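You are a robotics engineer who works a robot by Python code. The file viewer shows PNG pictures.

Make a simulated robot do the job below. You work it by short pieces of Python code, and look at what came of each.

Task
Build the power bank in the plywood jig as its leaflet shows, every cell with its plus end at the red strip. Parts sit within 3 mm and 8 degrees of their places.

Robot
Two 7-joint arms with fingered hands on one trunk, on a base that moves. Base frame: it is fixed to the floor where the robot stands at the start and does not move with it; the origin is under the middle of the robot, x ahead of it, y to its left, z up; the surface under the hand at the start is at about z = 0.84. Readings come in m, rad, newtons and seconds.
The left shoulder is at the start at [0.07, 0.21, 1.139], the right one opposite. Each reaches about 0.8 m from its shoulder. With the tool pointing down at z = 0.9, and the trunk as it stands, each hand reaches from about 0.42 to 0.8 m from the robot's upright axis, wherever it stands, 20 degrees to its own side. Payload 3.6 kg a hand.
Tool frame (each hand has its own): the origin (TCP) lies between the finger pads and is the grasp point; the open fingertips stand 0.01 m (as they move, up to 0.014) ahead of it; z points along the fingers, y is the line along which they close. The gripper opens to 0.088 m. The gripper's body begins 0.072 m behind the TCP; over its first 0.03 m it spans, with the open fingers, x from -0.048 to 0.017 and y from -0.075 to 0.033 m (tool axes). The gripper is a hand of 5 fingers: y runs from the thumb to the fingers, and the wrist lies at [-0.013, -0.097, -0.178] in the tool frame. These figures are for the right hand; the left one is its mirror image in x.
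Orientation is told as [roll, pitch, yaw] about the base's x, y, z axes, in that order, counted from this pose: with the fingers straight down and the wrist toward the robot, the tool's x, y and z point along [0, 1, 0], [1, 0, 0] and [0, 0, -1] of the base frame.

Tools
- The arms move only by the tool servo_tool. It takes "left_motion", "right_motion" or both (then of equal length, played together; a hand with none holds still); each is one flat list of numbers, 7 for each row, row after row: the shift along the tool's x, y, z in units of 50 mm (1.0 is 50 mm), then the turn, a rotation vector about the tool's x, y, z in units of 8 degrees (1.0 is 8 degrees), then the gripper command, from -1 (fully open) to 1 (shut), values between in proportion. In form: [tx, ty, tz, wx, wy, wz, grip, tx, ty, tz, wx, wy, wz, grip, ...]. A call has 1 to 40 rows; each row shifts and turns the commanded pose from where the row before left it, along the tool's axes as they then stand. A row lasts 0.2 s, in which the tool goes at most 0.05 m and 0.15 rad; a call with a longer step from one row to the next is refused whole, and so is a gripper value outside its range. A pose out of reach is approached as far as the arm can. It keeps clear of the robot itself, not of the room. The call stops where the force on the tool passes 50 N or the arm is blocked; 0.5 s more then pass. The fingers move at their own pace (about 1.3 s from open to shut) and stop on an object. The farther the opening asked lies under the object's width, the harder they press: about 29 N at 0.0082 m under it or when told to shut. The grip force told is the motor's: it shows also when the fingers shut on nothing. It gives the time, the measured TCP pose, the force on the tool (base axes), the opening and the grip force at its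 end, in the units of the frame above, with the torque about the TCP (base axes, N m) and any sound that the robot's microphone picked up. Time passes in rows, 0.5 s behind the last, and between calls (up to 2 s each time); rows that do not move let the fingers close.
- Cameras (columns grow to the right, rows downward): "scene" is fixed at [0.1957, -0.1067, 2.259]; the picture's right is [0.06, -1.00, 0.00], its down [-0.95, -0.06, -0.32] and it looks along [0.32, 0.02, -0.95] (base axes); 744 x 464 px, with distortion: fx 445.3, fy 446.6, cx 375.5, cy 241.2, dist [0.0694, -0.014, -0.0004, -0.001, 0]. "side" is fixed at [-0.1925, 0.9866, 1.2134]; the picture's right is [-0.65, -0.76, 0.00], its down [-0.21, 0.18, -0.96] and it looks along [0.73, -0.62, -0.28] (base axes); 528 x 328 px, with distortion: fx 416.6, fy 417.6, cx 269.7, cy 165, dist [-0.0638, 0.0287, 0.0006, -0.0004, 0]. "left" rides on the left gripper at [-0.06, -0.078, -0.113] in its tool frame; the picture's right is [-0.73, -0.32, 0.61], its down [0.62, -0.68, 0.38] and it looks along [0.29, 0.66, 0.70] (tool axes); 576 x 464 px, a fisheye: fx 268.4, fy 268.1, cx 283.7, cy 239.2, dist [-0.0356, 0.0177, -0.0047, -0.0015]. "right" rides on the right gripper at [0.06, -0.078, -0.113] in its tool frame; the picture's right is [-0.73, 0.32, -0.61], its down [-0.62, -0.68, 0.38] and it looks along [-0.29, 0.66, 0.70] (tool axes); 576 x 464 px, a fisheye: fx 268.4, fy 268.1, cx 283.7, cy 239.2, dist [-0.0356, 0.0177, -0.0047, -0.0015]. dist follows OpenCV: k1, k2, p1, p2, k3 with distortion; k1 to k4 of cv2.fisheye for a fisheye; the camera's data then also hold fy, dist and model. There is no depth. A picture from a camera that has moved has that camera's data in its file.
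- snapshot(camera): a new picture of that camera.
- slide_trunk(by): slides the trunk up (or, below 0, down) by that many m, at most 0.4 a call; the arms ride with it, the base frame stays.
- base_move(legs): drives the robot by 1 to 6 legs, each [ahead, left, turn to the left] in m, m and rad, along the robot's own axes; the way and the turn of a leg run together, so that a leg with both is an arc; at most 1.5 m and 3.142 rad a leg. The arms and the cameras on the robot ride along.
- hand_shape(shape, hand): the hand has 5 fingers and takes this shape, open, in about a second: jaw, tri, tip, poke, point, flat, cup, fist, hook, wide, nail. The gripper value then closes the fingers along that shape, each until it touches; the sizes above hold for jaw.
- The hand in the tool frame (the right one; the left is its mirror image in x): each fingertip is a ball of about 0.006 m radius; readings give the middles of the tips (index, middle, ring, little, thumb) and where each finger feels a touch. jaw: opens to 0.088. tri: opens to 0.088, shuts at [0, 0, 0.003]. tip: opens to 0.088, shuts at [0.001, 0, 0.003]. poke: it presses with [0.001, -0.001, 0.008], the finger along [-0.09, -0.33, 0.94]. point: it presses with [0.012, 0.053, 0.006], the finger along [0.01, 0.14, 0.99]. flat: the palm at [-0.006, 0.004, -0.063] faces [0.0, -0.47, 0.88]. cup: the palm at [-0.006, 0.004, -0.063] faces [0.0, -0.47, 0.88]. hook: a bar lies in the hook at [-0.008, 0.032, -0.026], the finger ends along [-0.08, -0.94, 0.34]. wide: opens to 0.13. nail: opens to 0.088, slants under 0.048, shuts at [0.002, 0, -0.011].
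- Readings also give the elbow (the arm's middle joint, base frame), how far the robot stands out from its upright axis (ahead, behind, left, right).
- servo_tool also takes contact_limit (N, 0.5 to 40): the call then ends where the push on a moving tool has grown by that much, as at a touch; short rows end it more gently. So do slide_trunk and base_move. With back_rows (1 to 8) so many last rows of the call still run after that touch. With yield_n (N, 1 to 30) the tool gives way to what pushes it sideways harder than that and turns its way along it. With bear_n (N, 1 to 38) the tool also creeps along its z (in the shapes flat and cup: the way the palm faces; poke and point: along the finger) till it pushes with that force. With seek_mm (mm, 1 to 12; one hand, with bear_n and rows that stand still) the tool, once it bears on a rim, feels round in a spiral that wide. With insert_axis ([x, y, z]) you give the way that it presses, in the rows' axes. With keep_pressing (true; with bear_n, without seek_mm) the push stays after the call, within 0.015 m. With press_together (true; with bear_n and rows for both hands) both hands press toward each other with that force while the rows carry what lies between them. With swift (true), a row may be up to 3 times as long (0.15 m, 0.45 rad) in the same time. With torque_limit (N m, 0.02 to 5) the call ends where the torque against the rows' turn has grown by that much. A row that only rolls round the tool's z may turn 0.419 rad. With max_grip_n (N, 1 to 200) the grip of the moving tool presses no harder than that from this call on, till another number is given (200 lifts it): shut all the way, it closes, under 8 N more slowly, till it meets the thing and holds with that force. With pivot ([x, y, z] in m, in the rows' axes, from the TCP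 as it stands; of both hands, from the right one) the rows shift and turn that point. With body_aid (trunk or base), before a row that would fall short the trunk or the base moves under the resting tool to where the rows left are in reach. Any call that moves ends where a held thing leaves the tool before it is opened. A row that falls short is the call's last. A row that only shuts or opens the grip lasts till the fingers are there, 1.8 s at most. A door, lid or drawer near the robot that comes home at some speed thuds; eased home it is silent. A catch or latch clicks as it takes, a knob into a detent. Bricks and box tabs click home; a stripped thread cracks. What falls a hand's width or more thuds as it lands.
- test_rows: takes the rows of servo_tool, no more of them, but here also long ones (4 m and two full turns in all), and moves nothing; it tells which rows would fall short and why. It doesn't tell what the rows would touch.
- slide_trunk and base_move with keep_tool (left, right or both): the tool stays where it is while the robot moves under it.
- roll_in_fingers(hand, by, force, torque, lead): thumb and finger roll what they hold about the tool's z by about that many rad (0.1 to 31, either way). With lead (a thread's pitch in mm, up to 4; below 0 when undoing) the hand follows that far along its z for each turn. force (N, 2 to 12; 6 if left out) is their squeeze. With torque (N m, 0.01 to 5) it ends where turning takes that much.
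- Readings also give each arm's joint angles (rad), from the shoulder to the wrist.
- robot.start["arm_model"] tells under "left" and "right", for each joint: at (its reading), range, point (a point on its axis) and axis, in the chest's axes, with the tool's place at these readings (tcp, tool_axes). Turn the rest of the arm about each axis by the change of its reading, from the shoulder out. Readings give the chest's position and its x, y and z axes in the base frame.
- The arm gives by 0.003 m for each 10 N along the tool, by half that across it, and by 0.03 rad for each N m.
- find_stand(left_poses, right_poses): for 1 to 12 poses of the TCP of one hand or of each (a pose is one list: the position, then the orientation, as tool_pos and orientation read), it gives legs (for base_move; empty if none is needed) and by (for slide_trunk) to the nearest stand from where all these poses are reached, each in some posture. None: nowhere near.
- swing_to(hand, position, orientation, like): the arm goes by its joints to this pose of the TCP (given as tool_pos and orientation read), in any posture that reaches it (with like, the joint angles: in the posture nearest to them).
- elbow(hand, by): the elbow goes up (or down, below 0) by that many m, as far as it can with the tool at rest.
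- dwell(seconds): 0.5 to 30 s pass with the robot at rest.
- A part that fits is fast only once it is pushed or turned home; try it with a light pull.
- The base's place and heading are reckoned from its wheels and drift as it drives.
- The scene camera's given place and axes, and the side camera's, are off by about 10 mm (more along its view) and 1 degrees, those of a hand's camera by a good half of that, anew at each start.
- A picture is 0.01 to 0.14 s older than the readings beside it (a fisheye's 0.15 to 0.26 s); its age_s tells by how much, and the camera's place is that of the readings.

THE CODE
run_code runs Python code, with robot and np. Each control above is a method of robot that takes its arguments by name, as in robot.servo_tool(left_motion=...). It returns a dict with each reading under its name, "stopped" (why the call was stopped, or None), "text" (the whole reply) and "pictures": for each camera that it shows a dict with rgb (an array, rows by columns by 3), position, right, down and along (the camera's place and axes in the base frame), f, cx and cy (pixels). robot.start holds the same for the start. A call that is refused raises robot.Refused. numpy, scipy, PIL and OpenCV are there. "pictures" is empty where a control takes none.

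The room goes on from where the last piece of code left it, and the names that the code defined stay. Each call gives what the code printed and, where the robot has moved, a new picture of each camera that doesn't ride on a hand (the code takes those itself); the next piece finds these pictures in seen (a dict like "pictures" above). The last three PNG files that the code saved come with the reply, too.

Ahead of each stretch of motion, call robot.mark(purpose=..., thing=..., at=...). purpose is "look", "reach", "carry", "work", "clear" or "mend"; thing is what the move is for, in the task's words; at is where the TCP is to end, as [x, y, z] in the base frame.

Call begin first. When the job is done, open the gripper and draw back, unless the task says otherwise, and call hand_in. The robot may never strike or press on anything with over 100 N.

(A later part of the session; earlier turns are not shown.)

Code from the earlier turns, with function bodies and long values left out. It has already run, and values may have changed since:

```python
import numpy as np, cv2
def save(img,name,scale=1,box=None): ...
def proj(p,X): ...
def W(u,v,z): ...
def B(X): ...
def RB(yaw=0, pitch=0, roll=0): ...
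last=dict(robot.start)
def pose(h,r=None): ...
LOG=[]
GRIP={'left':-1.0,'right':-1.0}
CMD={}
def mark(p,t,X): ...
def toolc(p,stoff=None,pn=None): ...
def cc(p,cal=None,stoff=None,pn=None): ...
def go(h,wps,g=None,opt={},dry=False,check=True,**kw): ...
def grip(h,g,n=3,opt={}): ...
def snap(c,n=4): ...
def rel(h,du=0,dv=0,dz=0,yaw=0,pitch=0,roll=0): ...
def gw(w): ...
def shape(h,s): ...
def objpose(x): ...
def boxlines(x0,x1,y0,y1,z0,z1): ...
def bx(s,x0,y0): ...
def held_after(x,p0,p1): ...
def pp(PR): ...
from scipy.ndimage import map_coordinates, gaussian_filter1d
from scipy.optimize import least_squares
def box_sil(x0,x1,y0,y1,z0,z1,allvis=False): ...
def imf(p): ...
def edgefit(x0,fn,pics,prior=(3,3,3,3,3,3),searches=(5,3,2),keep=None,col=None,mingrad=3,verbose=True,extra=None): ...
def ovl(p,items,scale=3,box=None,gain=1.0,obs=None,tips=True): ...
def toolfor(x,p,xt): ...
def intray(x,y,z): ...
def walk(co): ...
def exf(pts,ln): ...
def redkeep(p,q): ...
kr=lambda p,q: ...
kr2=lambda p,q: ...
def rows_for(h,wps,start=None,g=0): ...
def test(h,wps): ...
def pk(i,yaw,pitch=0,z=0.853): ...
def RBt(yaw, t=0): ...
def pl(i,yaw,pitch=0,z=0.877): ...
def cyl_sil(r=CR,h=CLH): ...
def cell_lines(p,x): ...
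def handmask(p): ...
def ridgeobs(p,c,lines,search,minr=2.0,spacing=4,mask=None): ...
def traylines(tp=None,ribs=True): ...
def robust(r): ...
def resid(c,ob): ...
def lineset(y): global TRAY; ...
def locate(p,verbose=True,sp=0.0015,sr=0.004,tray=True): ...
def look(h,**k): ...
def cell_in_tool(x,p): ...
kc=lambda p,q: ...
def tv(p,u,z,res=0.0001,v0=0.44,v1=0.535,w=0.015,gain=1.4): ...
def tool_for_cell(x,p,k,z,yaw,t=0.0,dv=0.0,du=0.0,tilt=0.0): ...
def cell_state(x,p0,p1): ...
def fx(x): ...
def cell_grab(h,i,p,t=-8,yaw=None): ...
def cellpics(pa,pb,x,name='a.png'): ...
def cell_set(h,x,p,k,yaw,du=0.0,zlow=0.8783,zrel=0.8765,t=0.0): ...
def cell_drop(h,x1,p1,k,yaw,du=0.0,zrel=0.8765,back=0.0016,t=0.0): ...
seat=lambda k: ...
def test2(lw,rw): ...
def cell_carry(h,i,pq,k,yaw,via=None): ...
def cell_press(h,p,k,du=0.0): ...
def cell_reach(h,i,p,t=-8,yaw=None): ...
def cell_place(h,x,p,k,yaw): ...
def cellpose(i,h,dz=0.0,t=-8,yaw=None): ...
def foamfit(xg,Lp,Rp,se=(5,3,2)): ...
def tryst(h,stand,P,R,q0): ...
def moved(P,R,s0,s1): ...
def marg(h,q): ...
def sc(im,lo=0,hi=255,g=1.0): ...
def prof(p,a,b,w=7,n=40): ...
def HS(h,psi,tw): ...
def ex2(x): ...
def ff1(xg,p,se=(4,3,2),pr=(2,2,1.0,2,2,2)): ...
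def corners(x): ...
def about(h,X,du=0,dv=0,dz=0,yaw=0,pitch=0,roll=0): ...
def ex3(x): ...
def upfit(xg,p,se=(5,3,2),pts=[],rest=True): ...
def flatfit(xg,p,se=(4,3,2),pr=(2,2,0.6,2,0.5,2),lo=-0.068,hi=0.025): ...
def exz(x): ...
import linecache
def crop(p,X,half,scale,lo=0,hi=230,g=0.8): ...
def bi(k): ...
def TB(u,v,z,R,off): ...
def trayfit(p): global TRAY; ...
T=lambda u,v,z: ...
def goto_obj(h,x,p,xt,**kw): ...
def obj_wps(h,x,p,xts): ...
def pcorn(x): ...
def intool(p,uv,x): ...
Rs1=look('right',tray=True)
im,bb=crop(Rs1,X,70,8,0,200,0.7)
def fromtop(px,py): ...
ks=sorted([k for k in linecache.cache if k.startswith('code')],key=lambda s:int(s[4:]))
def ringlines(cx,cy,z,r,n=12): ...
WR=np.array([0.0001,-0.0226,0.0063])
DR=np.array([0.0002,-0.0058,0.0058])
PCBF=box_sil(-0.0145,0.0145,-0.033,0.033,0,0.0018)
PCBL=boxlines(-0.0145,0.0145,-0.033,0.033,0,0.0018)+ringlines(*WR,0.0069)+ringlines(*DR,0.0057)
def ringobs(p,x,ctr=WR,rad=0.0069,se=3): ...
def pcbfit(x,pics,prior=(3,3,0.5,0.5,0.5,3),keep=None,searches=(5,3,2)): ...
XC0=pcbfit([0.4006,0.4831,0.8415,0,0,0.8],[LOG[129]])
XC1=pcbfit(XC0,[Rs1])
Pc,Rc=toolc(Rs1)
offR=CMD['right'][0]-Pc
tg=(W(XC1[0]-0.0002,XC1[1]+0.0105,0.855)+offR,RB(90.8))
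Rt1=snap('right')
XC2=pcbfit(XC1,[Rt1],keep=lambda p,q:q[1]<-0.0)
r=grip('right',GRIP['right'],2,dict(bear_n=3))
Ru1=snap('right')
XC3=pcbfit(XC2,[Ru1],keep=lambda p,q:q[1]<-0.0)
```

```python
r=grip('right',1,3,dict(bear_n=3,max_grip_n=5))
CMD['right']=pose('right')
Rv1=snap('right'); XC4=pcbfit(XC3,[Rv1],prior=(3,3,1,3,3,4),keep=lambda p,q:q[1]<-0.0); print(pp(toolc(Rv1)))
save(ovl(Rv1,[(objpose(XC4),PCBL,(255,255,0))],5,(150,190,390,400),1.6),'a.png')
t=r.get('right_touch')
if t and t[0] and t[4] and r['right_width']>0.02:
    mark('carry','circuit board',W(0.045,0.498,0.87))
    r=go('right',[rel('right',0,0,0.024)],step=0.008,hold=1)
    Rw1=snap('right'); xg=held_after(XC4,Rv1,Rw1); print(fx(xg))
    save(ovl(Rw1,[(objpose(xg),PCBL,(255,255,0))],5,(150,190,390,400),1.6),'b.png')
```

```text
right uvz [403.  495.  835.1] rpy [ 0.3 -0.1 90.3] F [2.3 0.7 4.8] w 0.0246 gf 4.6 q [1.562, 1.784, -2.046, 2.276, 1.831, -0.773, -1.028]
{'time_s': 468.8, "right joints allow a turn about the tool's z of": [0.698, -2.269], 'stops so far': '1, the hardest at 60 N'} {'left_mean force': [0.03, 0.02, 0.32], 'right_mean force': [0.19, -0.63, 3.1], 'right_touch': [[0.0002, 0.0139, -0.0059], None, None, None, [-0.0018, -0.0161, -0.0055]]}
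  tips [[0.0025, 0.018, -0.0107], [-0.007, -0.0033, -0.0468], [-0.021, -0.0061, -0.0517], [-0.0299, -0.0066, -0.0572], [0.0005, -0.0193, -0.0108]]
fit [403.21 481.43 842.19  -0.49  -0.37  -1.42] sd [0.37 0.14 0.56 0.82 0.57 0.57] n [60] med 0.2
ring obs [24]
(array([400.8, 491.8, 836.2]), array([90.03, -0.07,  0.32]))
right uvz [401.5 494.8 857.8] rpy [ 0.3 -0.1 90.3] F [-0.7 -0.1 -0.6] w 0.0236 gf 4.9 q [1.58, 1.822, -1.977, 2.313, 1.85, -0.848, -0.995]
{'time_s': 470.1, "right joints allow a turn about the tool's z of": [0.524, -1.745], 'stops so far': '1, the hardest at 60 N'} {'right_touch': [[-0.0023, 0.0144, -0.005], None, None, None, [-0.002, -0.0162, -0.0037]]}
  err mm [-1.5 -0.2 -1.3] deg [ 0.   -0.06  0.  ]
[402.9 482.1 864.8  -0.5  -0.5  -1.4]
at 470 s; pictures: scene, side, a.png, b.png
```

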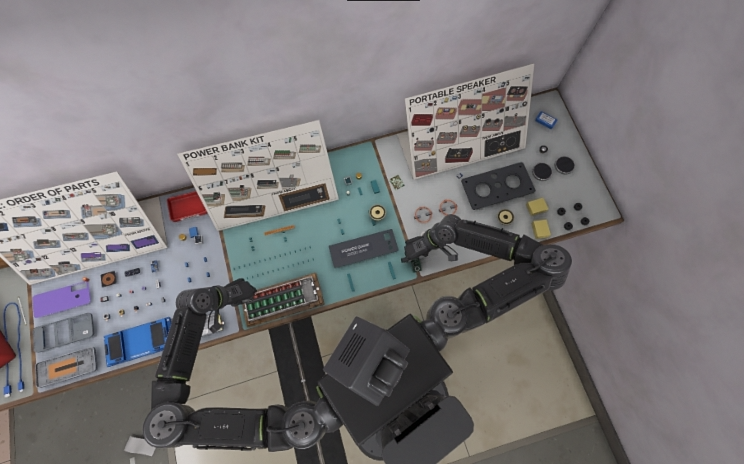

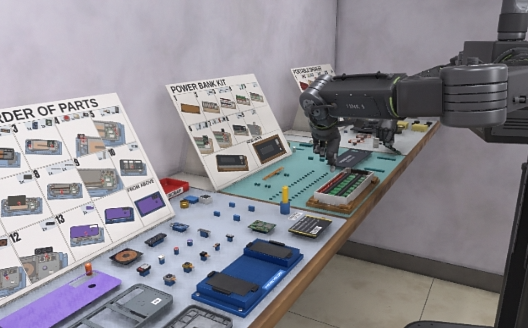

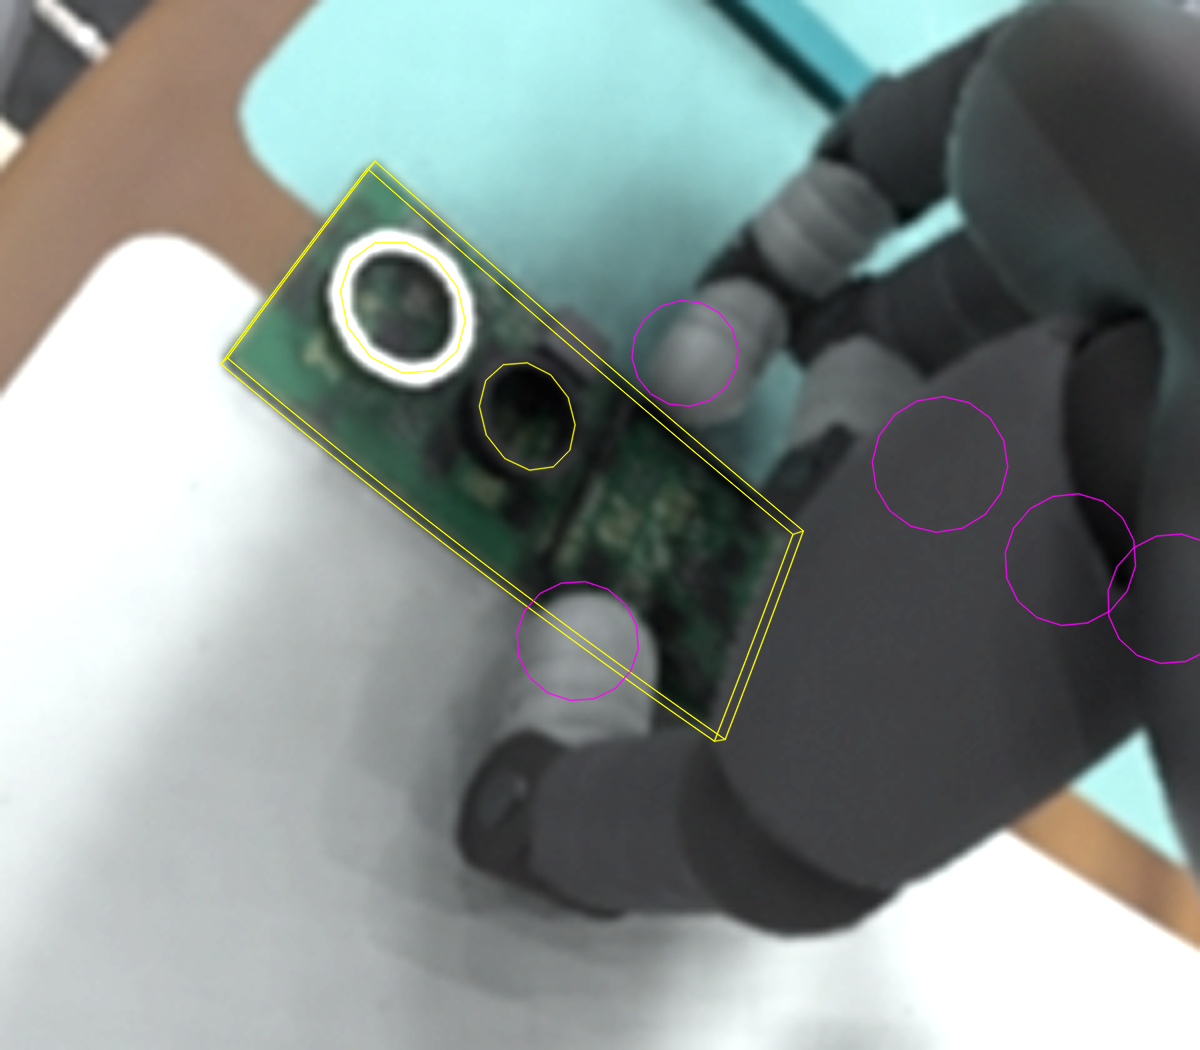

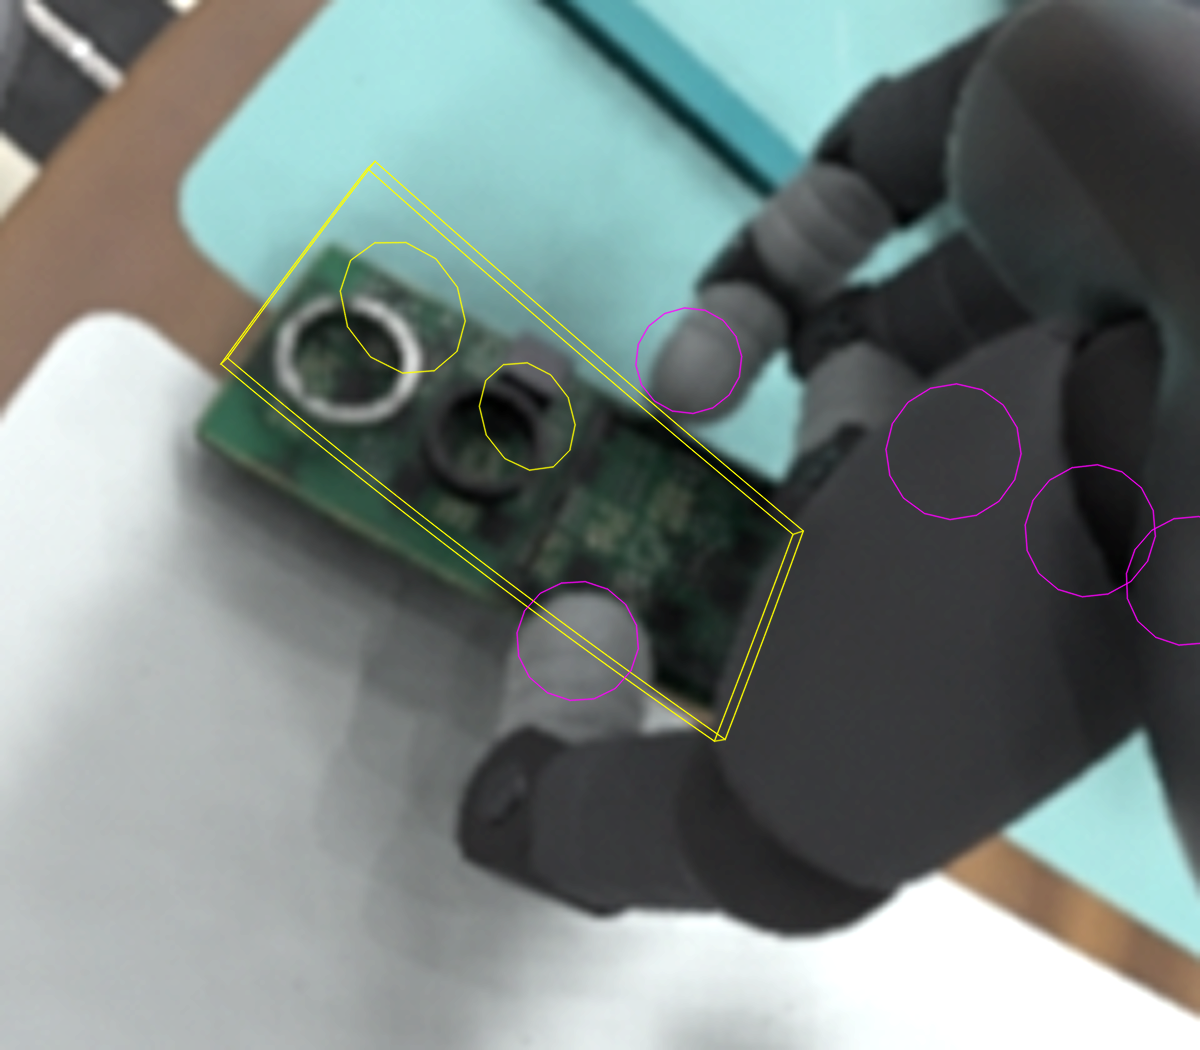

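```python
b5=bx(5,150,190)
pts=[(Rw1,b5(330,240),np.array([-0.0145,-0.033,0.0018])),(Rw1,b5(196,432),np.array([0.0145,-0.033,0.0018])),(Rw1,b5(348,357),WR),(Rw1,b5(484,437),DR)]
x=xg.copy(); x[3]=25
def exg(xx):
    O,R=objpose(xx); P,Rr=toolc(Rw1); a=Rr.T@(O+R@np.array([0,0.0105,0.001])-P)
    return list(exf(pts,[])(xx))+[(a[2]+0.006)/0.001]
s=least_squares(lambda xx:np.array(exg(xx)),x,x_scale=[1e-3]*3+[1]*3); print(fx(s.x),np.round(s.fun,1))
XC5=pcbfit(s.x,[Rw1],prior=(2,2,1.5,4,4,4),keep=lambda p,q:q[1]<0.002,searches=(3,2))
def ccorn(x):
    O,R=objpose(x); print([np.round(B(O+R@np.array(q))*1000,1).tolist() for q in [(-0.0145,-0.033,0),(0.0145,-0.033,0),(-0.0145,0.033,0),(0.0145,0.033,0)]])
ccorn(XC5); print(pp(toolc(Rw1)))
save(ovl(Rw1,[(objpose(XC5),PCBL,(255,255,0))],5,(150,190,390,400),1.6),'b.png')
```

```text
[402.6 483.7 859.3  22.2   3.6  -0.5] [ 0.4 -0.  -0.7  0.1 -0.3  0.4  0.6 -0.5  0.6]
fit [402.29 483.71 858.67  21.43   1.91  -0.75] sd [0.4  0.14 0.75 0.78 0.71 0.46] n [62] med 0.16
ring obs [24]
[[387.0, 453.2, 847.1], [416.0, 452.8, 846.1], [388.6, 514.6, 871.2], [417.6, 514.2, 870.2]]
(array([400.5, 492.4, 858.8]), array([90.01,  0.02,  0.38]))
at 470 s; pictures: b.png
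```

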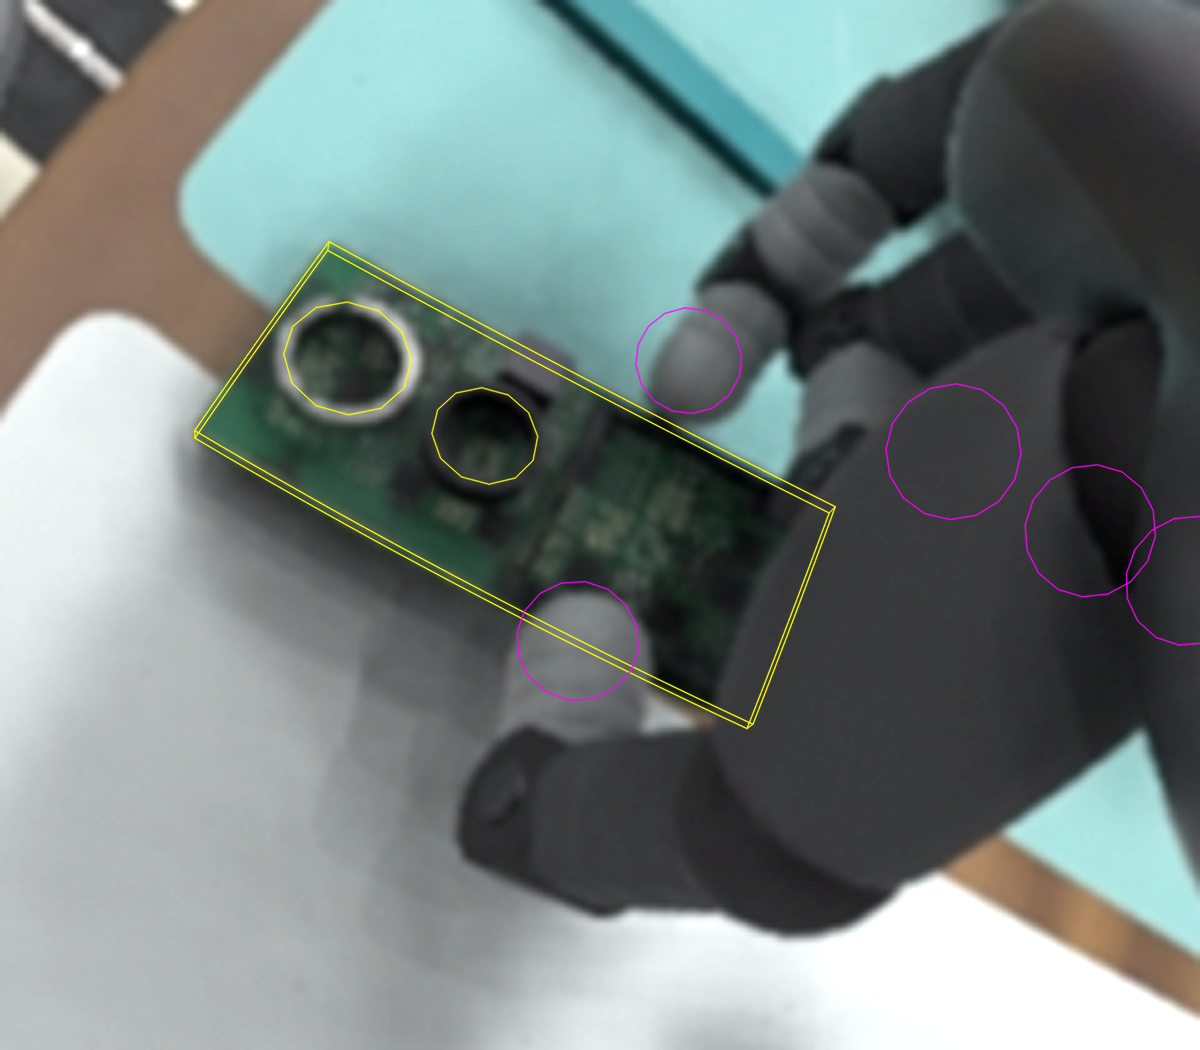

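```python
XCT=np.array([0.0443,0.4883,0.856,0,0,0.576])
xt=np.array([0.0443,0.4875,0.8965,21.4,1.9,0.576])
Pt,Rt=toolfor(XC5,Rw1,xt); print(pp((Pt,Rt)))
CMD['right']=pose('right')
r=go('right',[(W(0.38,0.496,0.875),RB(90.5)),(W(0.16,0.499,0.898),RB(91)),(Pt+W(0.0015,0.004,0),RB(91.3))],step=0.024,blend=0.03,hold=1)
Rx1=look('right'); Lx1=look('left')
xg=held_after(XC5,Rw1,Rx1); print(fx(xg))
XC6=pcbfit(xg,[Rx1],prior=(2,2,1.5,6,4,4),keep=lambda p,q:q[1]<0.002,searches=(5,3,2)); ccorn(XC6)
it=[(objpose(XC6),PCBL,(255,255,0)),(objpose(XCT),PCBL[:12],(255,0,255))]
save(ovl(Rx1,it,5,(150,190,390,400),1.6),'a.png')
c_=np.ravel(proj(cc(Lx1),W(0.05,0.488,0.88))).astype(int)
save(ovl(Lx1,it,10,(c_[0]-55,c_[1]-50,c_[0]+55,c_[1]+50),1.3),'b.png')
```

```text
(array([ 42.3, 496.2, 896.6]), array([91.34,  0.02,  0.41]))
STOPPED stopped in row 1 (right hand): the held thing left the tool; the commanded pose is now the measured one
right uvz [401.1 494.8 858.3] rpy [ 0.3 -0.1 90.3] F [ 0.6 -0.1  0.7] w 0.0099 gf 0.1 q [1.574, 1.822, -1.972, 2.314, 1.85, -0.846, -0.993]
{'time_s': 470.8, "right joints allow a turn about the tool's z of": [0.524, -1.745], 'stops so far': '1, the hardest at 60 N', 'stopped in row 1 (right hand)': 'the held thing left the tool; the commanded pose is now the measured one'} {}
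  err mm [357.3  -5.3 -38.3] deg [-0.29  0.11 -1.01]
right 338 pts 18 ridge 26 med 0.3 corr [-0.8  0.3 -0. ] [-0.06 -0.18  0.14] sd [1.1 0.9 1. ] tool [400.3 491.6 858.8] [90.13  0.09  0.23]
left 339 pts 23 ridge 105 med 0.15 corr [-0.8  0.3  0.3] [ 0.22 -0.01  0.32] sd [0.1 0.1 0.3] tool [-125.8  497.1  926.5] [-75.33   0.14  -0.12]
[402.1 482.9 858.7  21.6   1.8  -0.6]
fit [401.46 482.69 857.72  24.66  -3.73  -2.54] sd [0.61 0.25 1.18 1.08 1.44 0.77] n [34] med 0.4
ring obs [5]
[[386.6, 453.3, 843.0], [415.5, 452.0, 844.9], [387.4, 513.3, 870.5], [416.3, 512.0, 872.4]]
at 471 s; pictures: scene, side, a.png, b.png
```

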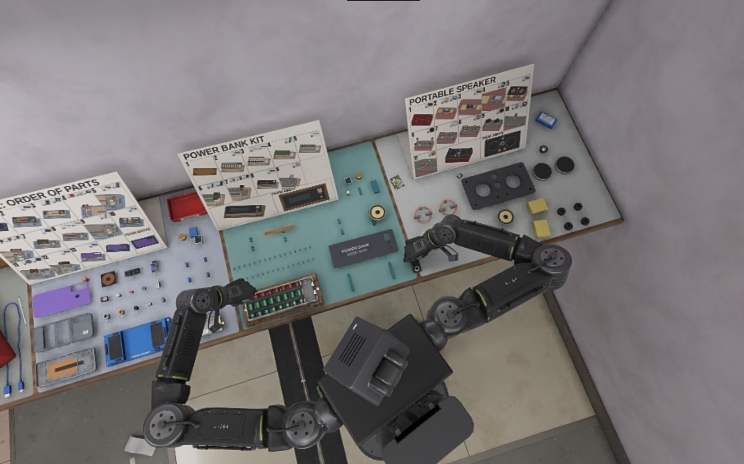

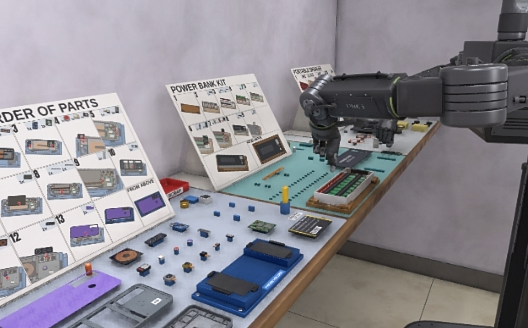

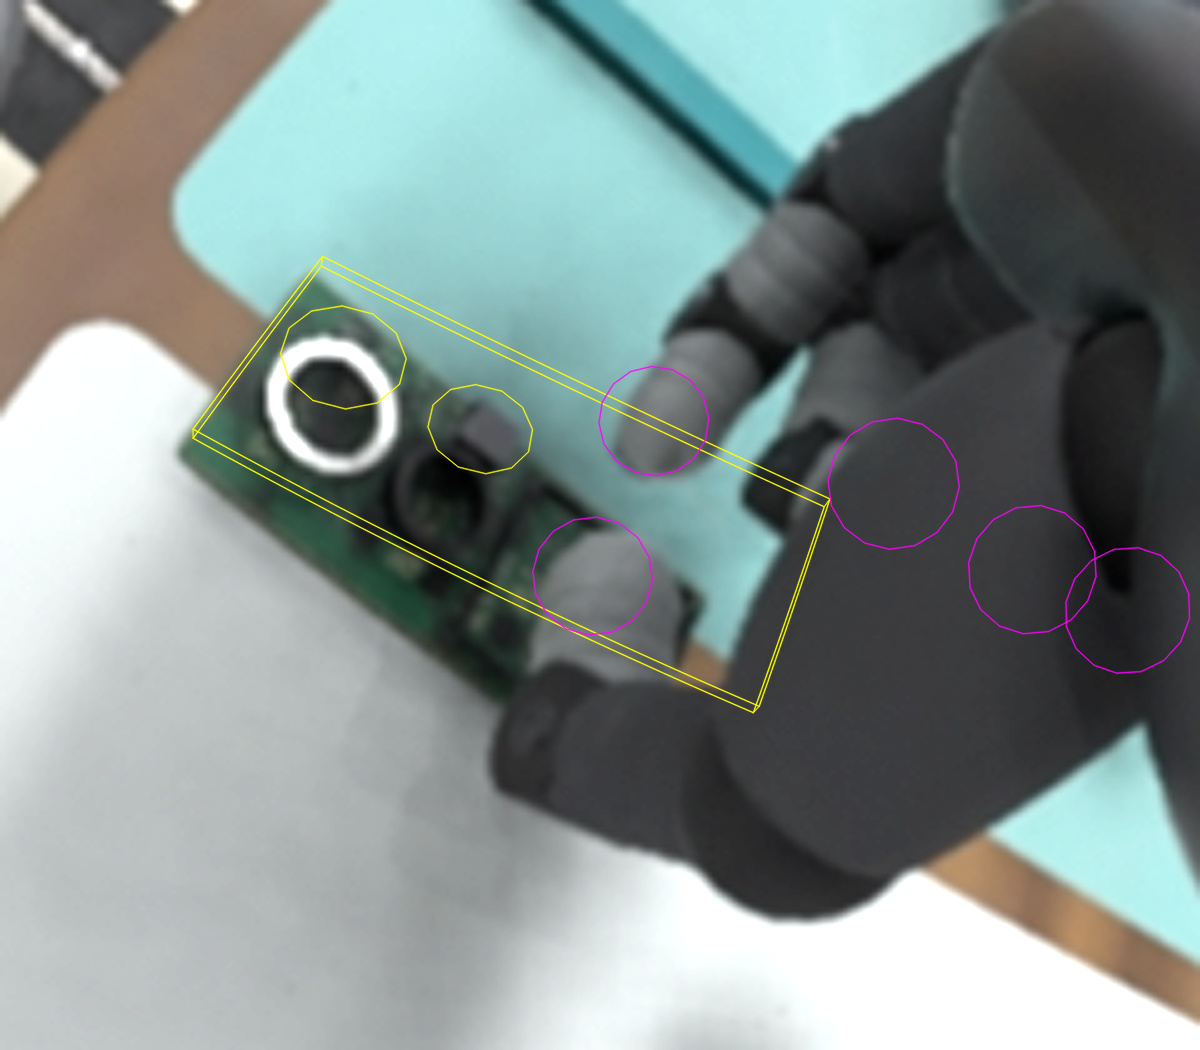

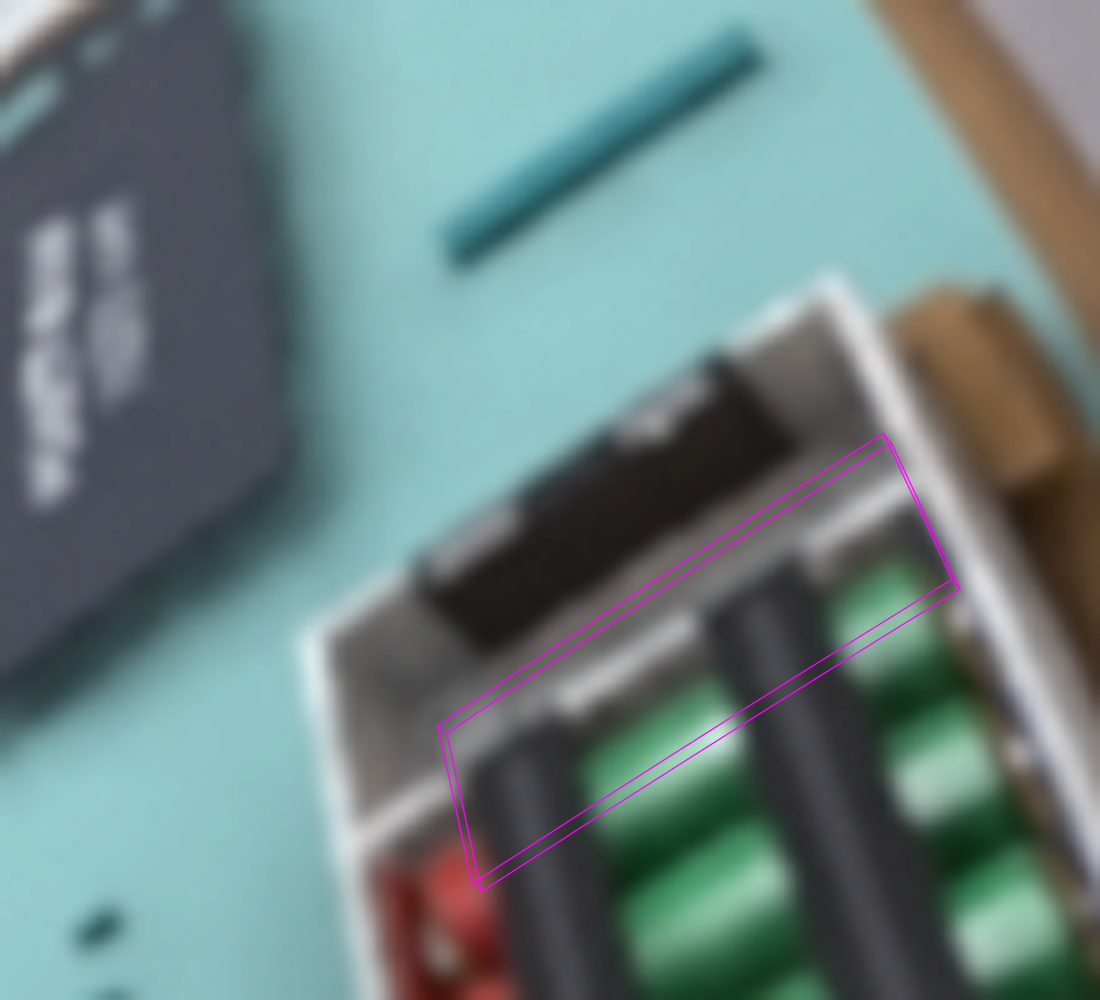

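```python
XC6=pcbfit([0.403,0.482,0.8415,0,0,0],[Rx1],prior=(4,4,0.7,0.5,0.5,4),keep=lambda p,q:q[1]<0.0,searches=(7,4,2))
mark('mend','circuit board',W(XC6[0],XC6[1]-0.013,0.852))
r=shape('right','tip')
CMD['right']=pose('right'); Pc,Rc=toolc(Rx1); offR=CMD['right'][0]-Pc
O,R=objpose(XC6); G=B(O+R@np.array([0,-0.0132,0]))
r=go('right',[(W(G[0],G[1]+0.001,0.864)+offR,RB(90.3+XC6[5]))],g=gw(0.009),nmin=6,hold=2)
print(r['right_fingertips'])
Ry1=snap('right'); XC7=pcbfit(XC6,[Ry1],prior=(4,4,0.7,0.5,0.5,2),searches=(5,3,2)); print(pp(toolc(Ry1)))
save(ovl(Ry1,[(objpose(XC7),PCBL,(255,255,0))],6,(170,230,370,400),1.6),'b.png')
```

```text
fit [403.98 485.23 841.78  -0.02  -0.12  -2.13] sd [0.28 0.11 0.47 0.43 0.39 0.5 ] n [54] med 0.21
ring obs [24]
right uvz [401.7 494.7 858. ] rpy [ 0.3 -0.1 90.3] F [-0.3  0.2 -0.3] w 0.082 gf 0.0 q [1.574, 1.822, -1.972, 2.313, 1.852, -0.846, -0.997]
{'time_s': 471.9, 'stops so far': '1, the hardest at 60 N'} {}
  tips [[0.0003, 0.0436, 0.003], [-0.0074, -0.0037, -0.0388], [-0.0212, -0.0058, -0.0471], [-0.0304, -0.0062, -0.0519], [-0.0002, -0.0504, 0.0019]]
right uvz [406.9 475.6 863.8] rpy [-0.1  0.1 88.3] F [ 0.2 -0.1  0.2] w 0.0104 gf 0.1 q [1.552, 1.904, -1.953, 2.389, 1.808, -0.843, -0.951]
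{'time_s': 474.2, "right joints allow a turn about the tool's z of": [0.349, -1.222], 'stops so far': '1, the hardest at 60 N'} {'left_mean force': [0.07, -0.34, 0.26], 'right_mean force': [0.02, 0.08, -0.12]}
  err mm [ 2.  -0.6  0.6] deg [ 0.05 -0.12  0.12]
[[0.0006, 0.01, 0.0031], [-0.0074, -0.0037, -0.0388], [-0.0212, -0.0058, -0.0471], [-0.0299, -0.0069, -0.052], [0.0008, -0.012, 0.0017]]
fit [403.61 485.35 842.37  -0.21  -0.37  -2.27] sd [0.23 0.19 0.44 0.39 0.38 0.28] n [80] med 0.19
ring obs [24]
(array([404. , 472.9, 864.9]), array([88.13,  0.12,  0.11]))
at 474 s; pictures: scene, side, b.png
```

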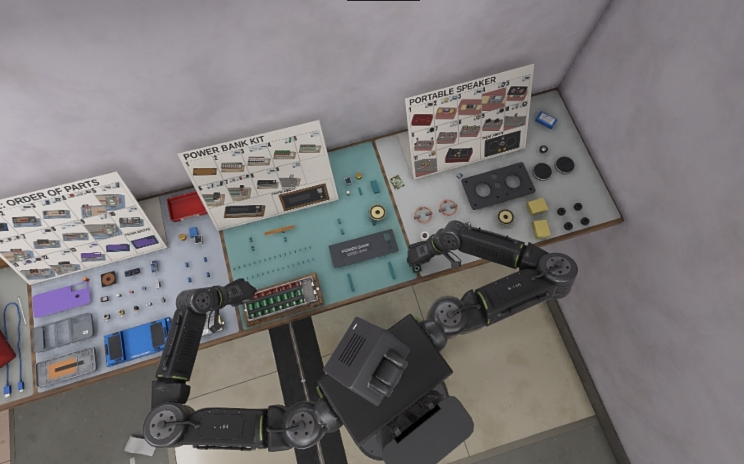

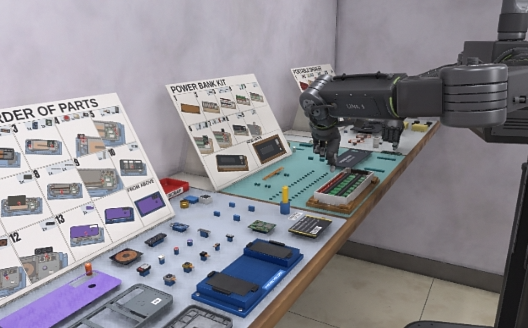

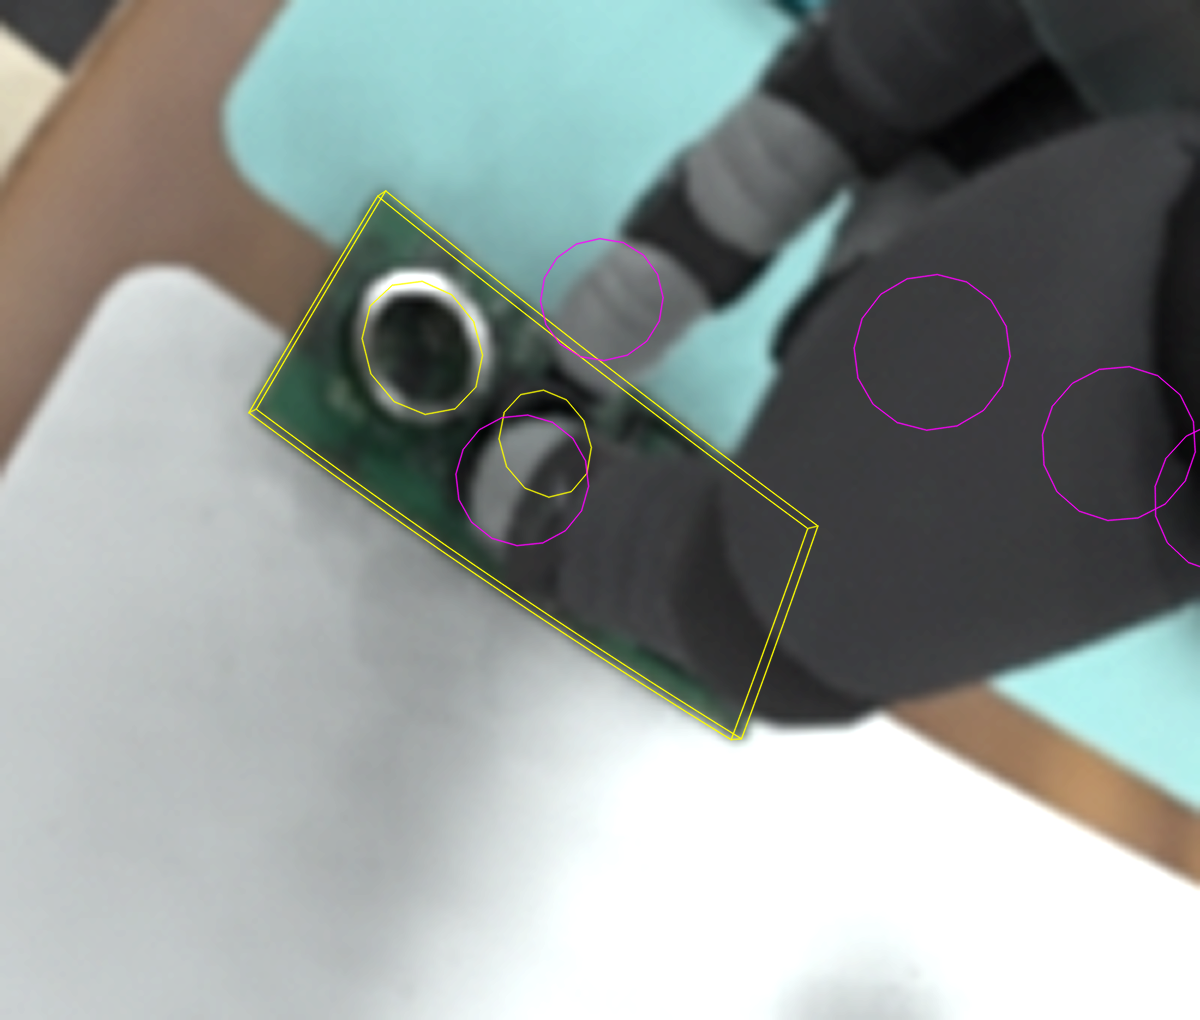

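```python
import inspect
print(XC7, XCT, PCBL.__class__)
print(pp(pose('right')), pp(pose('left')))
```

```text
[ 0.40360914  0.48534855  0.84237176 -0.21012198 -0.37308199 -2.26825279] [0.0443 0.4883 0.856  0.     0.     0.576 ] <class 'list'>
(array([406.9, 475.6, 863.8]), array([88.29,  0.11, -0.06])) (array([-124.7,  497.9,  926.1]), array([-75.46,  -0.06,  -0.29]))
at 474 s; pictures: none, as the robot has not moved
```

```python
p=look('right',tray=False); Rz0=p
print(pp(toolc(p)))
O,Rr=objpose(XC7)
im,box=crop(p,O,110,4)
save(ovl(p,[(objpose(XC7),PCBL,(0,255,0))],4,box),'a.png')
save(im,'b.png')
print(last['right_fingertips'])
```

```text
right 341 pts 22 ridge 0 med None corr [ 0.   0.2 -0.1] [-0.03 -0.03  0.04] sd [1.2 1.3 1.2] tool [403.8 472.9 864.8] [88.17  0.17  0.09]
(array([403.8, 472.9, 864.8]), array([88.17,  0.17,  0.09]))
[[0.0006, 0.01, 0.0031], [-0.0074, -0.0037, -0.0388], [-0.0212, -0.0058, -0.0471], [-0.0299, -0.0069, -0.052], [0.0008, -0.012, 0.0017]]
at 474 s; pictures: a.png, b.png
```

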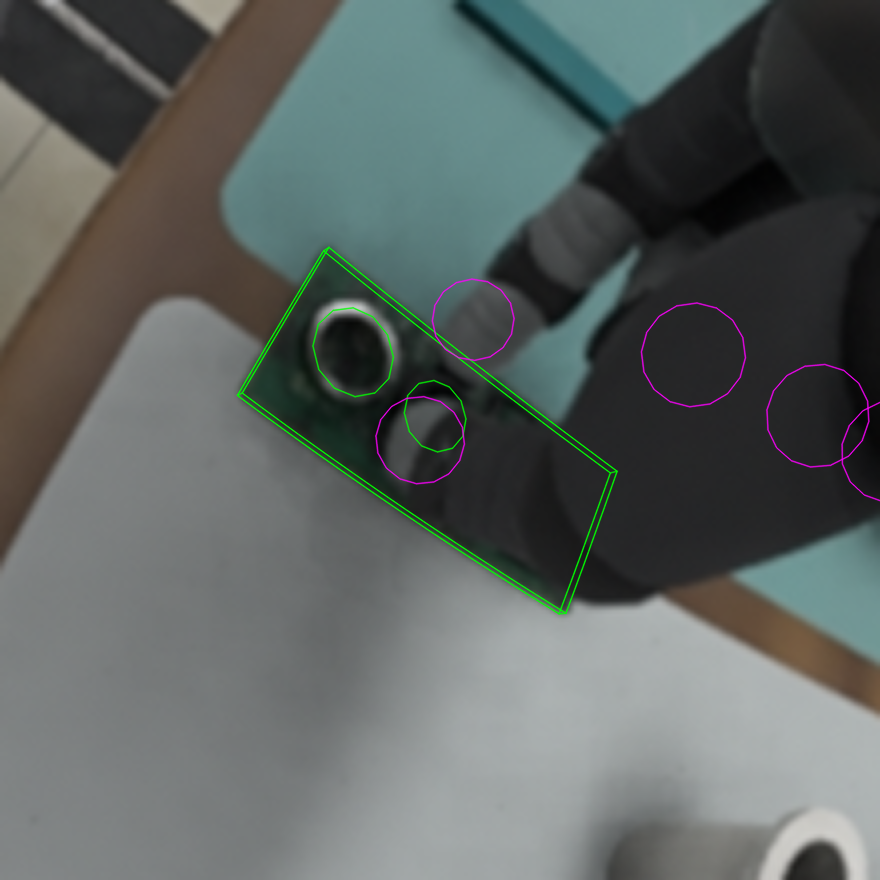

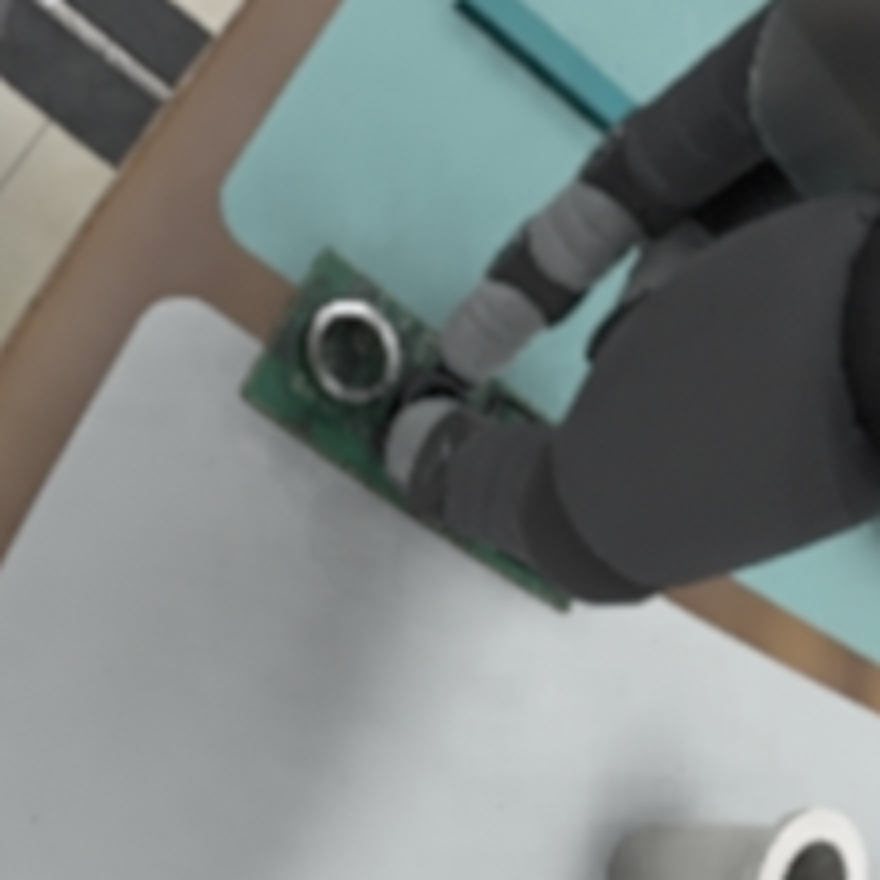

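```python
CMD['right']=pose('right')
tg=rel('right',-1.4,0,-15.0) if False else rel('right',-0.0014,0,-0.015)
print(pp(tg))
```

```text
(array([405.5, 475.6, 848.8]), array([88.29,  0.11, -0.06]))
at 474 s; pictures: none, as the robot has not moved
```

```python
mark('reach','circuit board',tg[0])
r=go('right',[tg],opt=dict(contact_limit=2.5),step=0.003)
p=look('right',tray=False); Rz1=p
im,box=crop(p,objpose(XC7)[0],110,4)
save(ovl(p,[(objpose(XC7),PCBL,(0,255,0))],4,box),'a.png'); save(im,'b.png')
print(r['text'])
```

```text
STOPPED stopped in row 6 (right hand): the force on the tool changed by as much as was asked; the commanded pose now lies on the row's line, as far along as the tool got
right uvz [405.8 477.4 856.6] rpy [-0.1  0.  88.3] F [-0.   0.2  0.8] w 0.0076 gf 0.0 q [1.536, 1.89, -1.972, 2.379, 1.798, -0.813, -0.962]
{'time_s': 475.9, "right joints allow a turn about the tool's z of": [0.349, -1.222], 'stops so far': '1, the hardest at 60 N', 'stopped in row 6 (right hand)': "the force on the tool changed by as much as was asked; the commanded pose now lies on the row's line, as far along as the tool got"} {'right_touch': [[-0.0025, 0.0112, 0.0093], None, None, None, None]}
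  err mm [0.3 1.8 7.8] deg [ 0.    0.11 -0.  ]
right 342 pts 20 ridge 0 med None corr [-0.2  0.7 -0.1] [-0.07 -0.03  0.07] sd [1.2 1.3 1.2] tool [403.3 472.8 856.5] [88.16  0.16  0.08]
time_s: 475.9
left_tool_pos: [0.4252, 0.2874, 0.926]
left_orientation: [-0.005, -0.001, -0.968]
left_ft_force: [0.0, -0.2, -0.6]
left_wrist_torque: [-0.01, 0.02, 0.04]
left_width: 0.0
left_finger_force: 0.1
left_shape: poke
left_fingertips: [[-0.0022, 0.0001, 0.002], [0.0073, -0.003, -0.0389], [0.0212, -0.0063, -0.0459], [0.0319, -0.0067, -0.052], [-0.0054, -0.0033, -0.0348]]
left_joint angles: [1.562, 1.045, -1.665, 1.761, 2.114, -1.119, -1.091]
left_elbow: [0.0879, 0.3566, 1.1363]
right_tool_pos: [0.5874, -0.2181, 0.8566]
right_orientation: [-0.001, 0.0, 1.89]
right_ft_force: [0.2, 0.1, 0.8]
right_wrist_torque: [0.02, 0.03, -0.02]
right_width: 0.0076
right_finger_force: 0.0
right_shape: tip
right_fingertips: [[0.0007, 0.0106, 0.0039], [-0.0074, -0.0037, -0.0388], [-0.021, -0.0066, -0.0463], [-0.0299, -0.0069, -0.052], [0.0008, -0.012, 0.0017]]
right_touch: [[-0.0025, 0.0112, 0.0093], -, -, -, -]
right_joint angles: [1.536, 1.89, -1.972, 2.379, 1.798, -0.813, -0.962]
right_elbow: [0.5058, -0.5561, 1.132]
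right joints allow a turn about the tool's z of: [0.349, -1.222]
trunk travel left (down, up): [-0.675, 0.265]
robot x, y, heading: [0.1874, -0.1573, 0.679]
stands out: [0.539, 0.267, 0.528, 0.579]
chest position: [0.1884, -0.1582, 1.1397]
chest axes: [[0.7772, 0.6293, -0.0016], [-0.6293, 0.7772, 0.0003], [0.0014, 0.0007, 1.0]]
stops so far: 1, the hardest at 60 N
stopped in row 6 (right hand): the force on the tool changed by as much as was asked; the commanded pose now lies on the row's line, as far along as the tool got
at 476 s; pictures: scene, side, a.png, b.png
```

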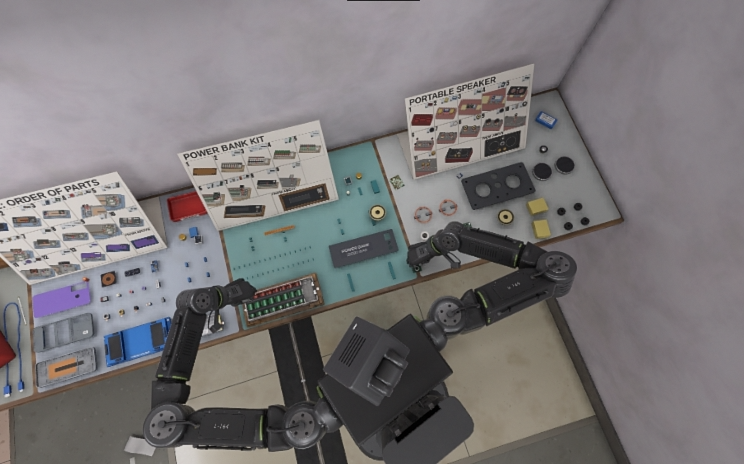

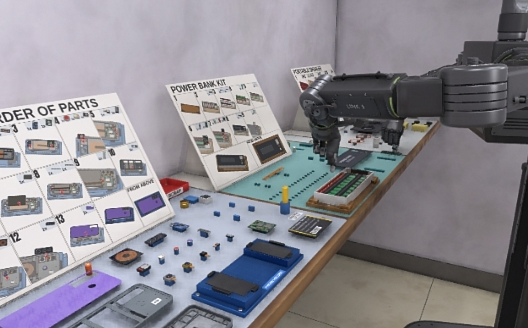

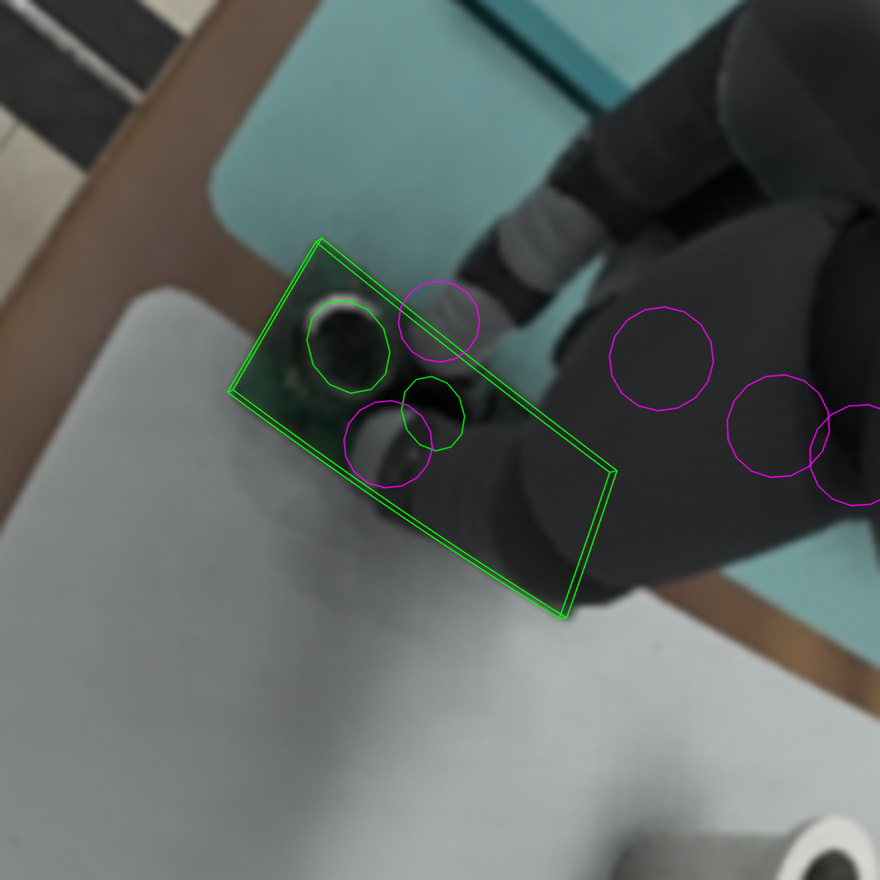

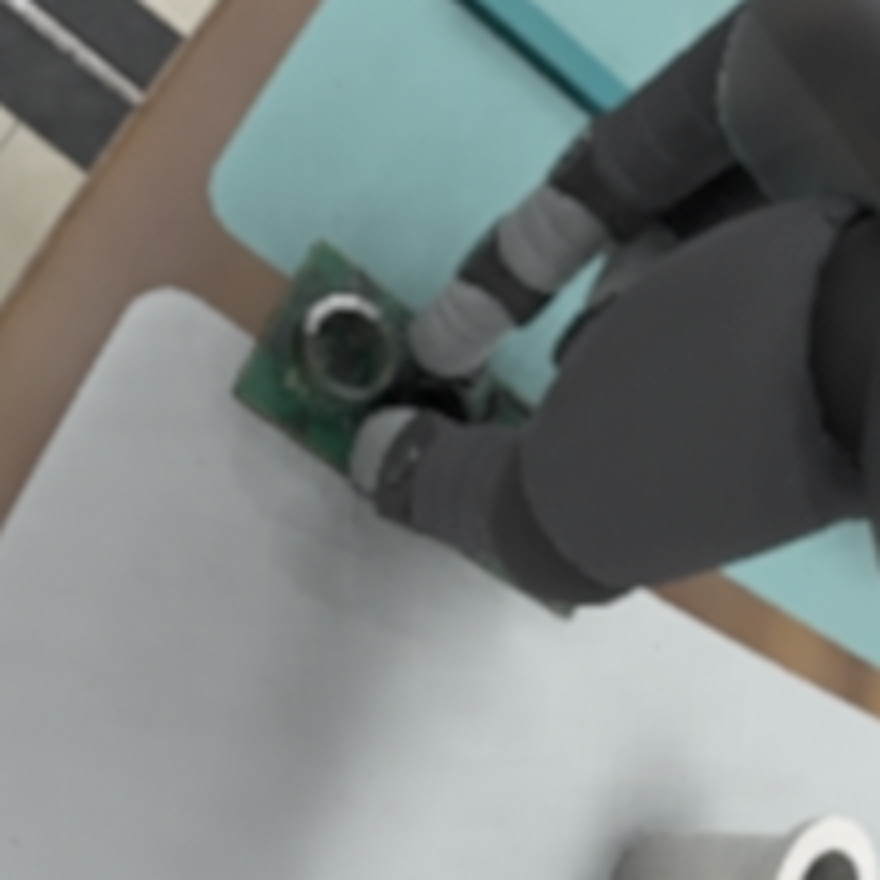

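```python
for q in LOG[-30:]:
    if q['cam']=='right':
        print(q['id'],q['cam'],q['stand'],pp(toolc(q)))
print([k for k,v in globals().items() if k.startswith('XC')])
for k in [k for k,v in globals().items() if k.startswith('XC')]: print(k,np.round(np.array(globals()[k])*[1e3,1e3,1e3,1,1,1],1) if np.shape(globals()[k])==(6,) else '')
```

```text
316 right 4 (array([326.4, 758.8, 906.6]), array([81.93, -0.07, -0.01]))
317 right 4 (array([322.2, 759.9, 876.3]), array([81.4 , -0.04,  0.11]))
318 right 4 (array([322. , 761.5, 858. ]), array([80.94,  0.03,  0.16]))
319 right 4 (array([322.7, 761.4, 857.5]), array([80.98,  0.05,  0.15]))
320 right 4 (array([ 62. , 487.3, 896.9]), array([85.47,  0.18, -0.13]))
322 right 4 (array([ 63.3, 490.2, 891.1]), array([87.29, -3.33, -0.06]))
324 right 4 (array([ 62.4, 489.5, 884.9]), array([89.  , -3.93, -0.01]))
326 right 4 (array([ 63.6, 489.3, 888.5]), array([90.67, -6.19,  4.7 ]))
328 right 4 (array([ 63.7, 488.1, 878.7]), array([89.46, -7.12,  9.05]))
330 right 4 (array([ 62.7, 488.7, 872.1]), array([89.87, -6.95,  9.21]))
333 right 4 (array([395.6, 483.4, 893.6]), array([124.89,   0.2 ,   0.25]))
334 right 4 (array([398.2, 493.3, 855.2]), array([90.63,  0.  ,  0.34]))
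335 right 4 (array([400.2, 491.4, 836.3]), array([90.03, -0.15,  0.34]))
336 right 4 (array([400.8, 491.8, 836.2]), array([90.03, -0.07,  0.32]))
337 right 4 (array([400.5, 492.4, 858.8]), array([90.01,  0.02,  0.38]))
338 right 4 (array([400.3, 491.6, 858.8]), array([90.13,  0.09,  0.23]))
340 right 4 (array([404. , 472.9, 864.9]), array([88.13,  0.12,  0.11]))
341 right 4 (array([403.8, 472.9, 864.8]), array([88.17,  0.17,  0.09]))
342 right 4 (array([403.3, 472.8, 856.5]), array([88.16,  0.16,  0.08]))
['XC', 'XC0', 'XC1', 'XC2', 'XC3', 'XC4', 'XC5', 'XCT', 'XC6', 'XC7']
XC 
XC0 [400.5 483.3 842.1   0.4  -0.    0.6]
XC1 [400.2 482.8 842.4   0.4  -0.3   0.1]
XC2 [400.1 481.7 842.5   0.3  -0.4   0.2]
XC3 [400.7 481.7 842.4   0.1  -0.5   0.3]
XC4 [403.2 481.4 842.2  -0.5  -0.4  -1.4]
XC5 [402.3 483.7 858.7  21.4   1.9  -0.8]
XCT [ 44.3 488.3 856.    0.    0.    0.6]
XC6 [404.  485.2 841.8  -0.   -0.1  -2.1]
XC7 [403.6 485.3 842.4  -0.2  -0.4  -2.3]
at 476 s; pictures: none, as the robot has not moved
```

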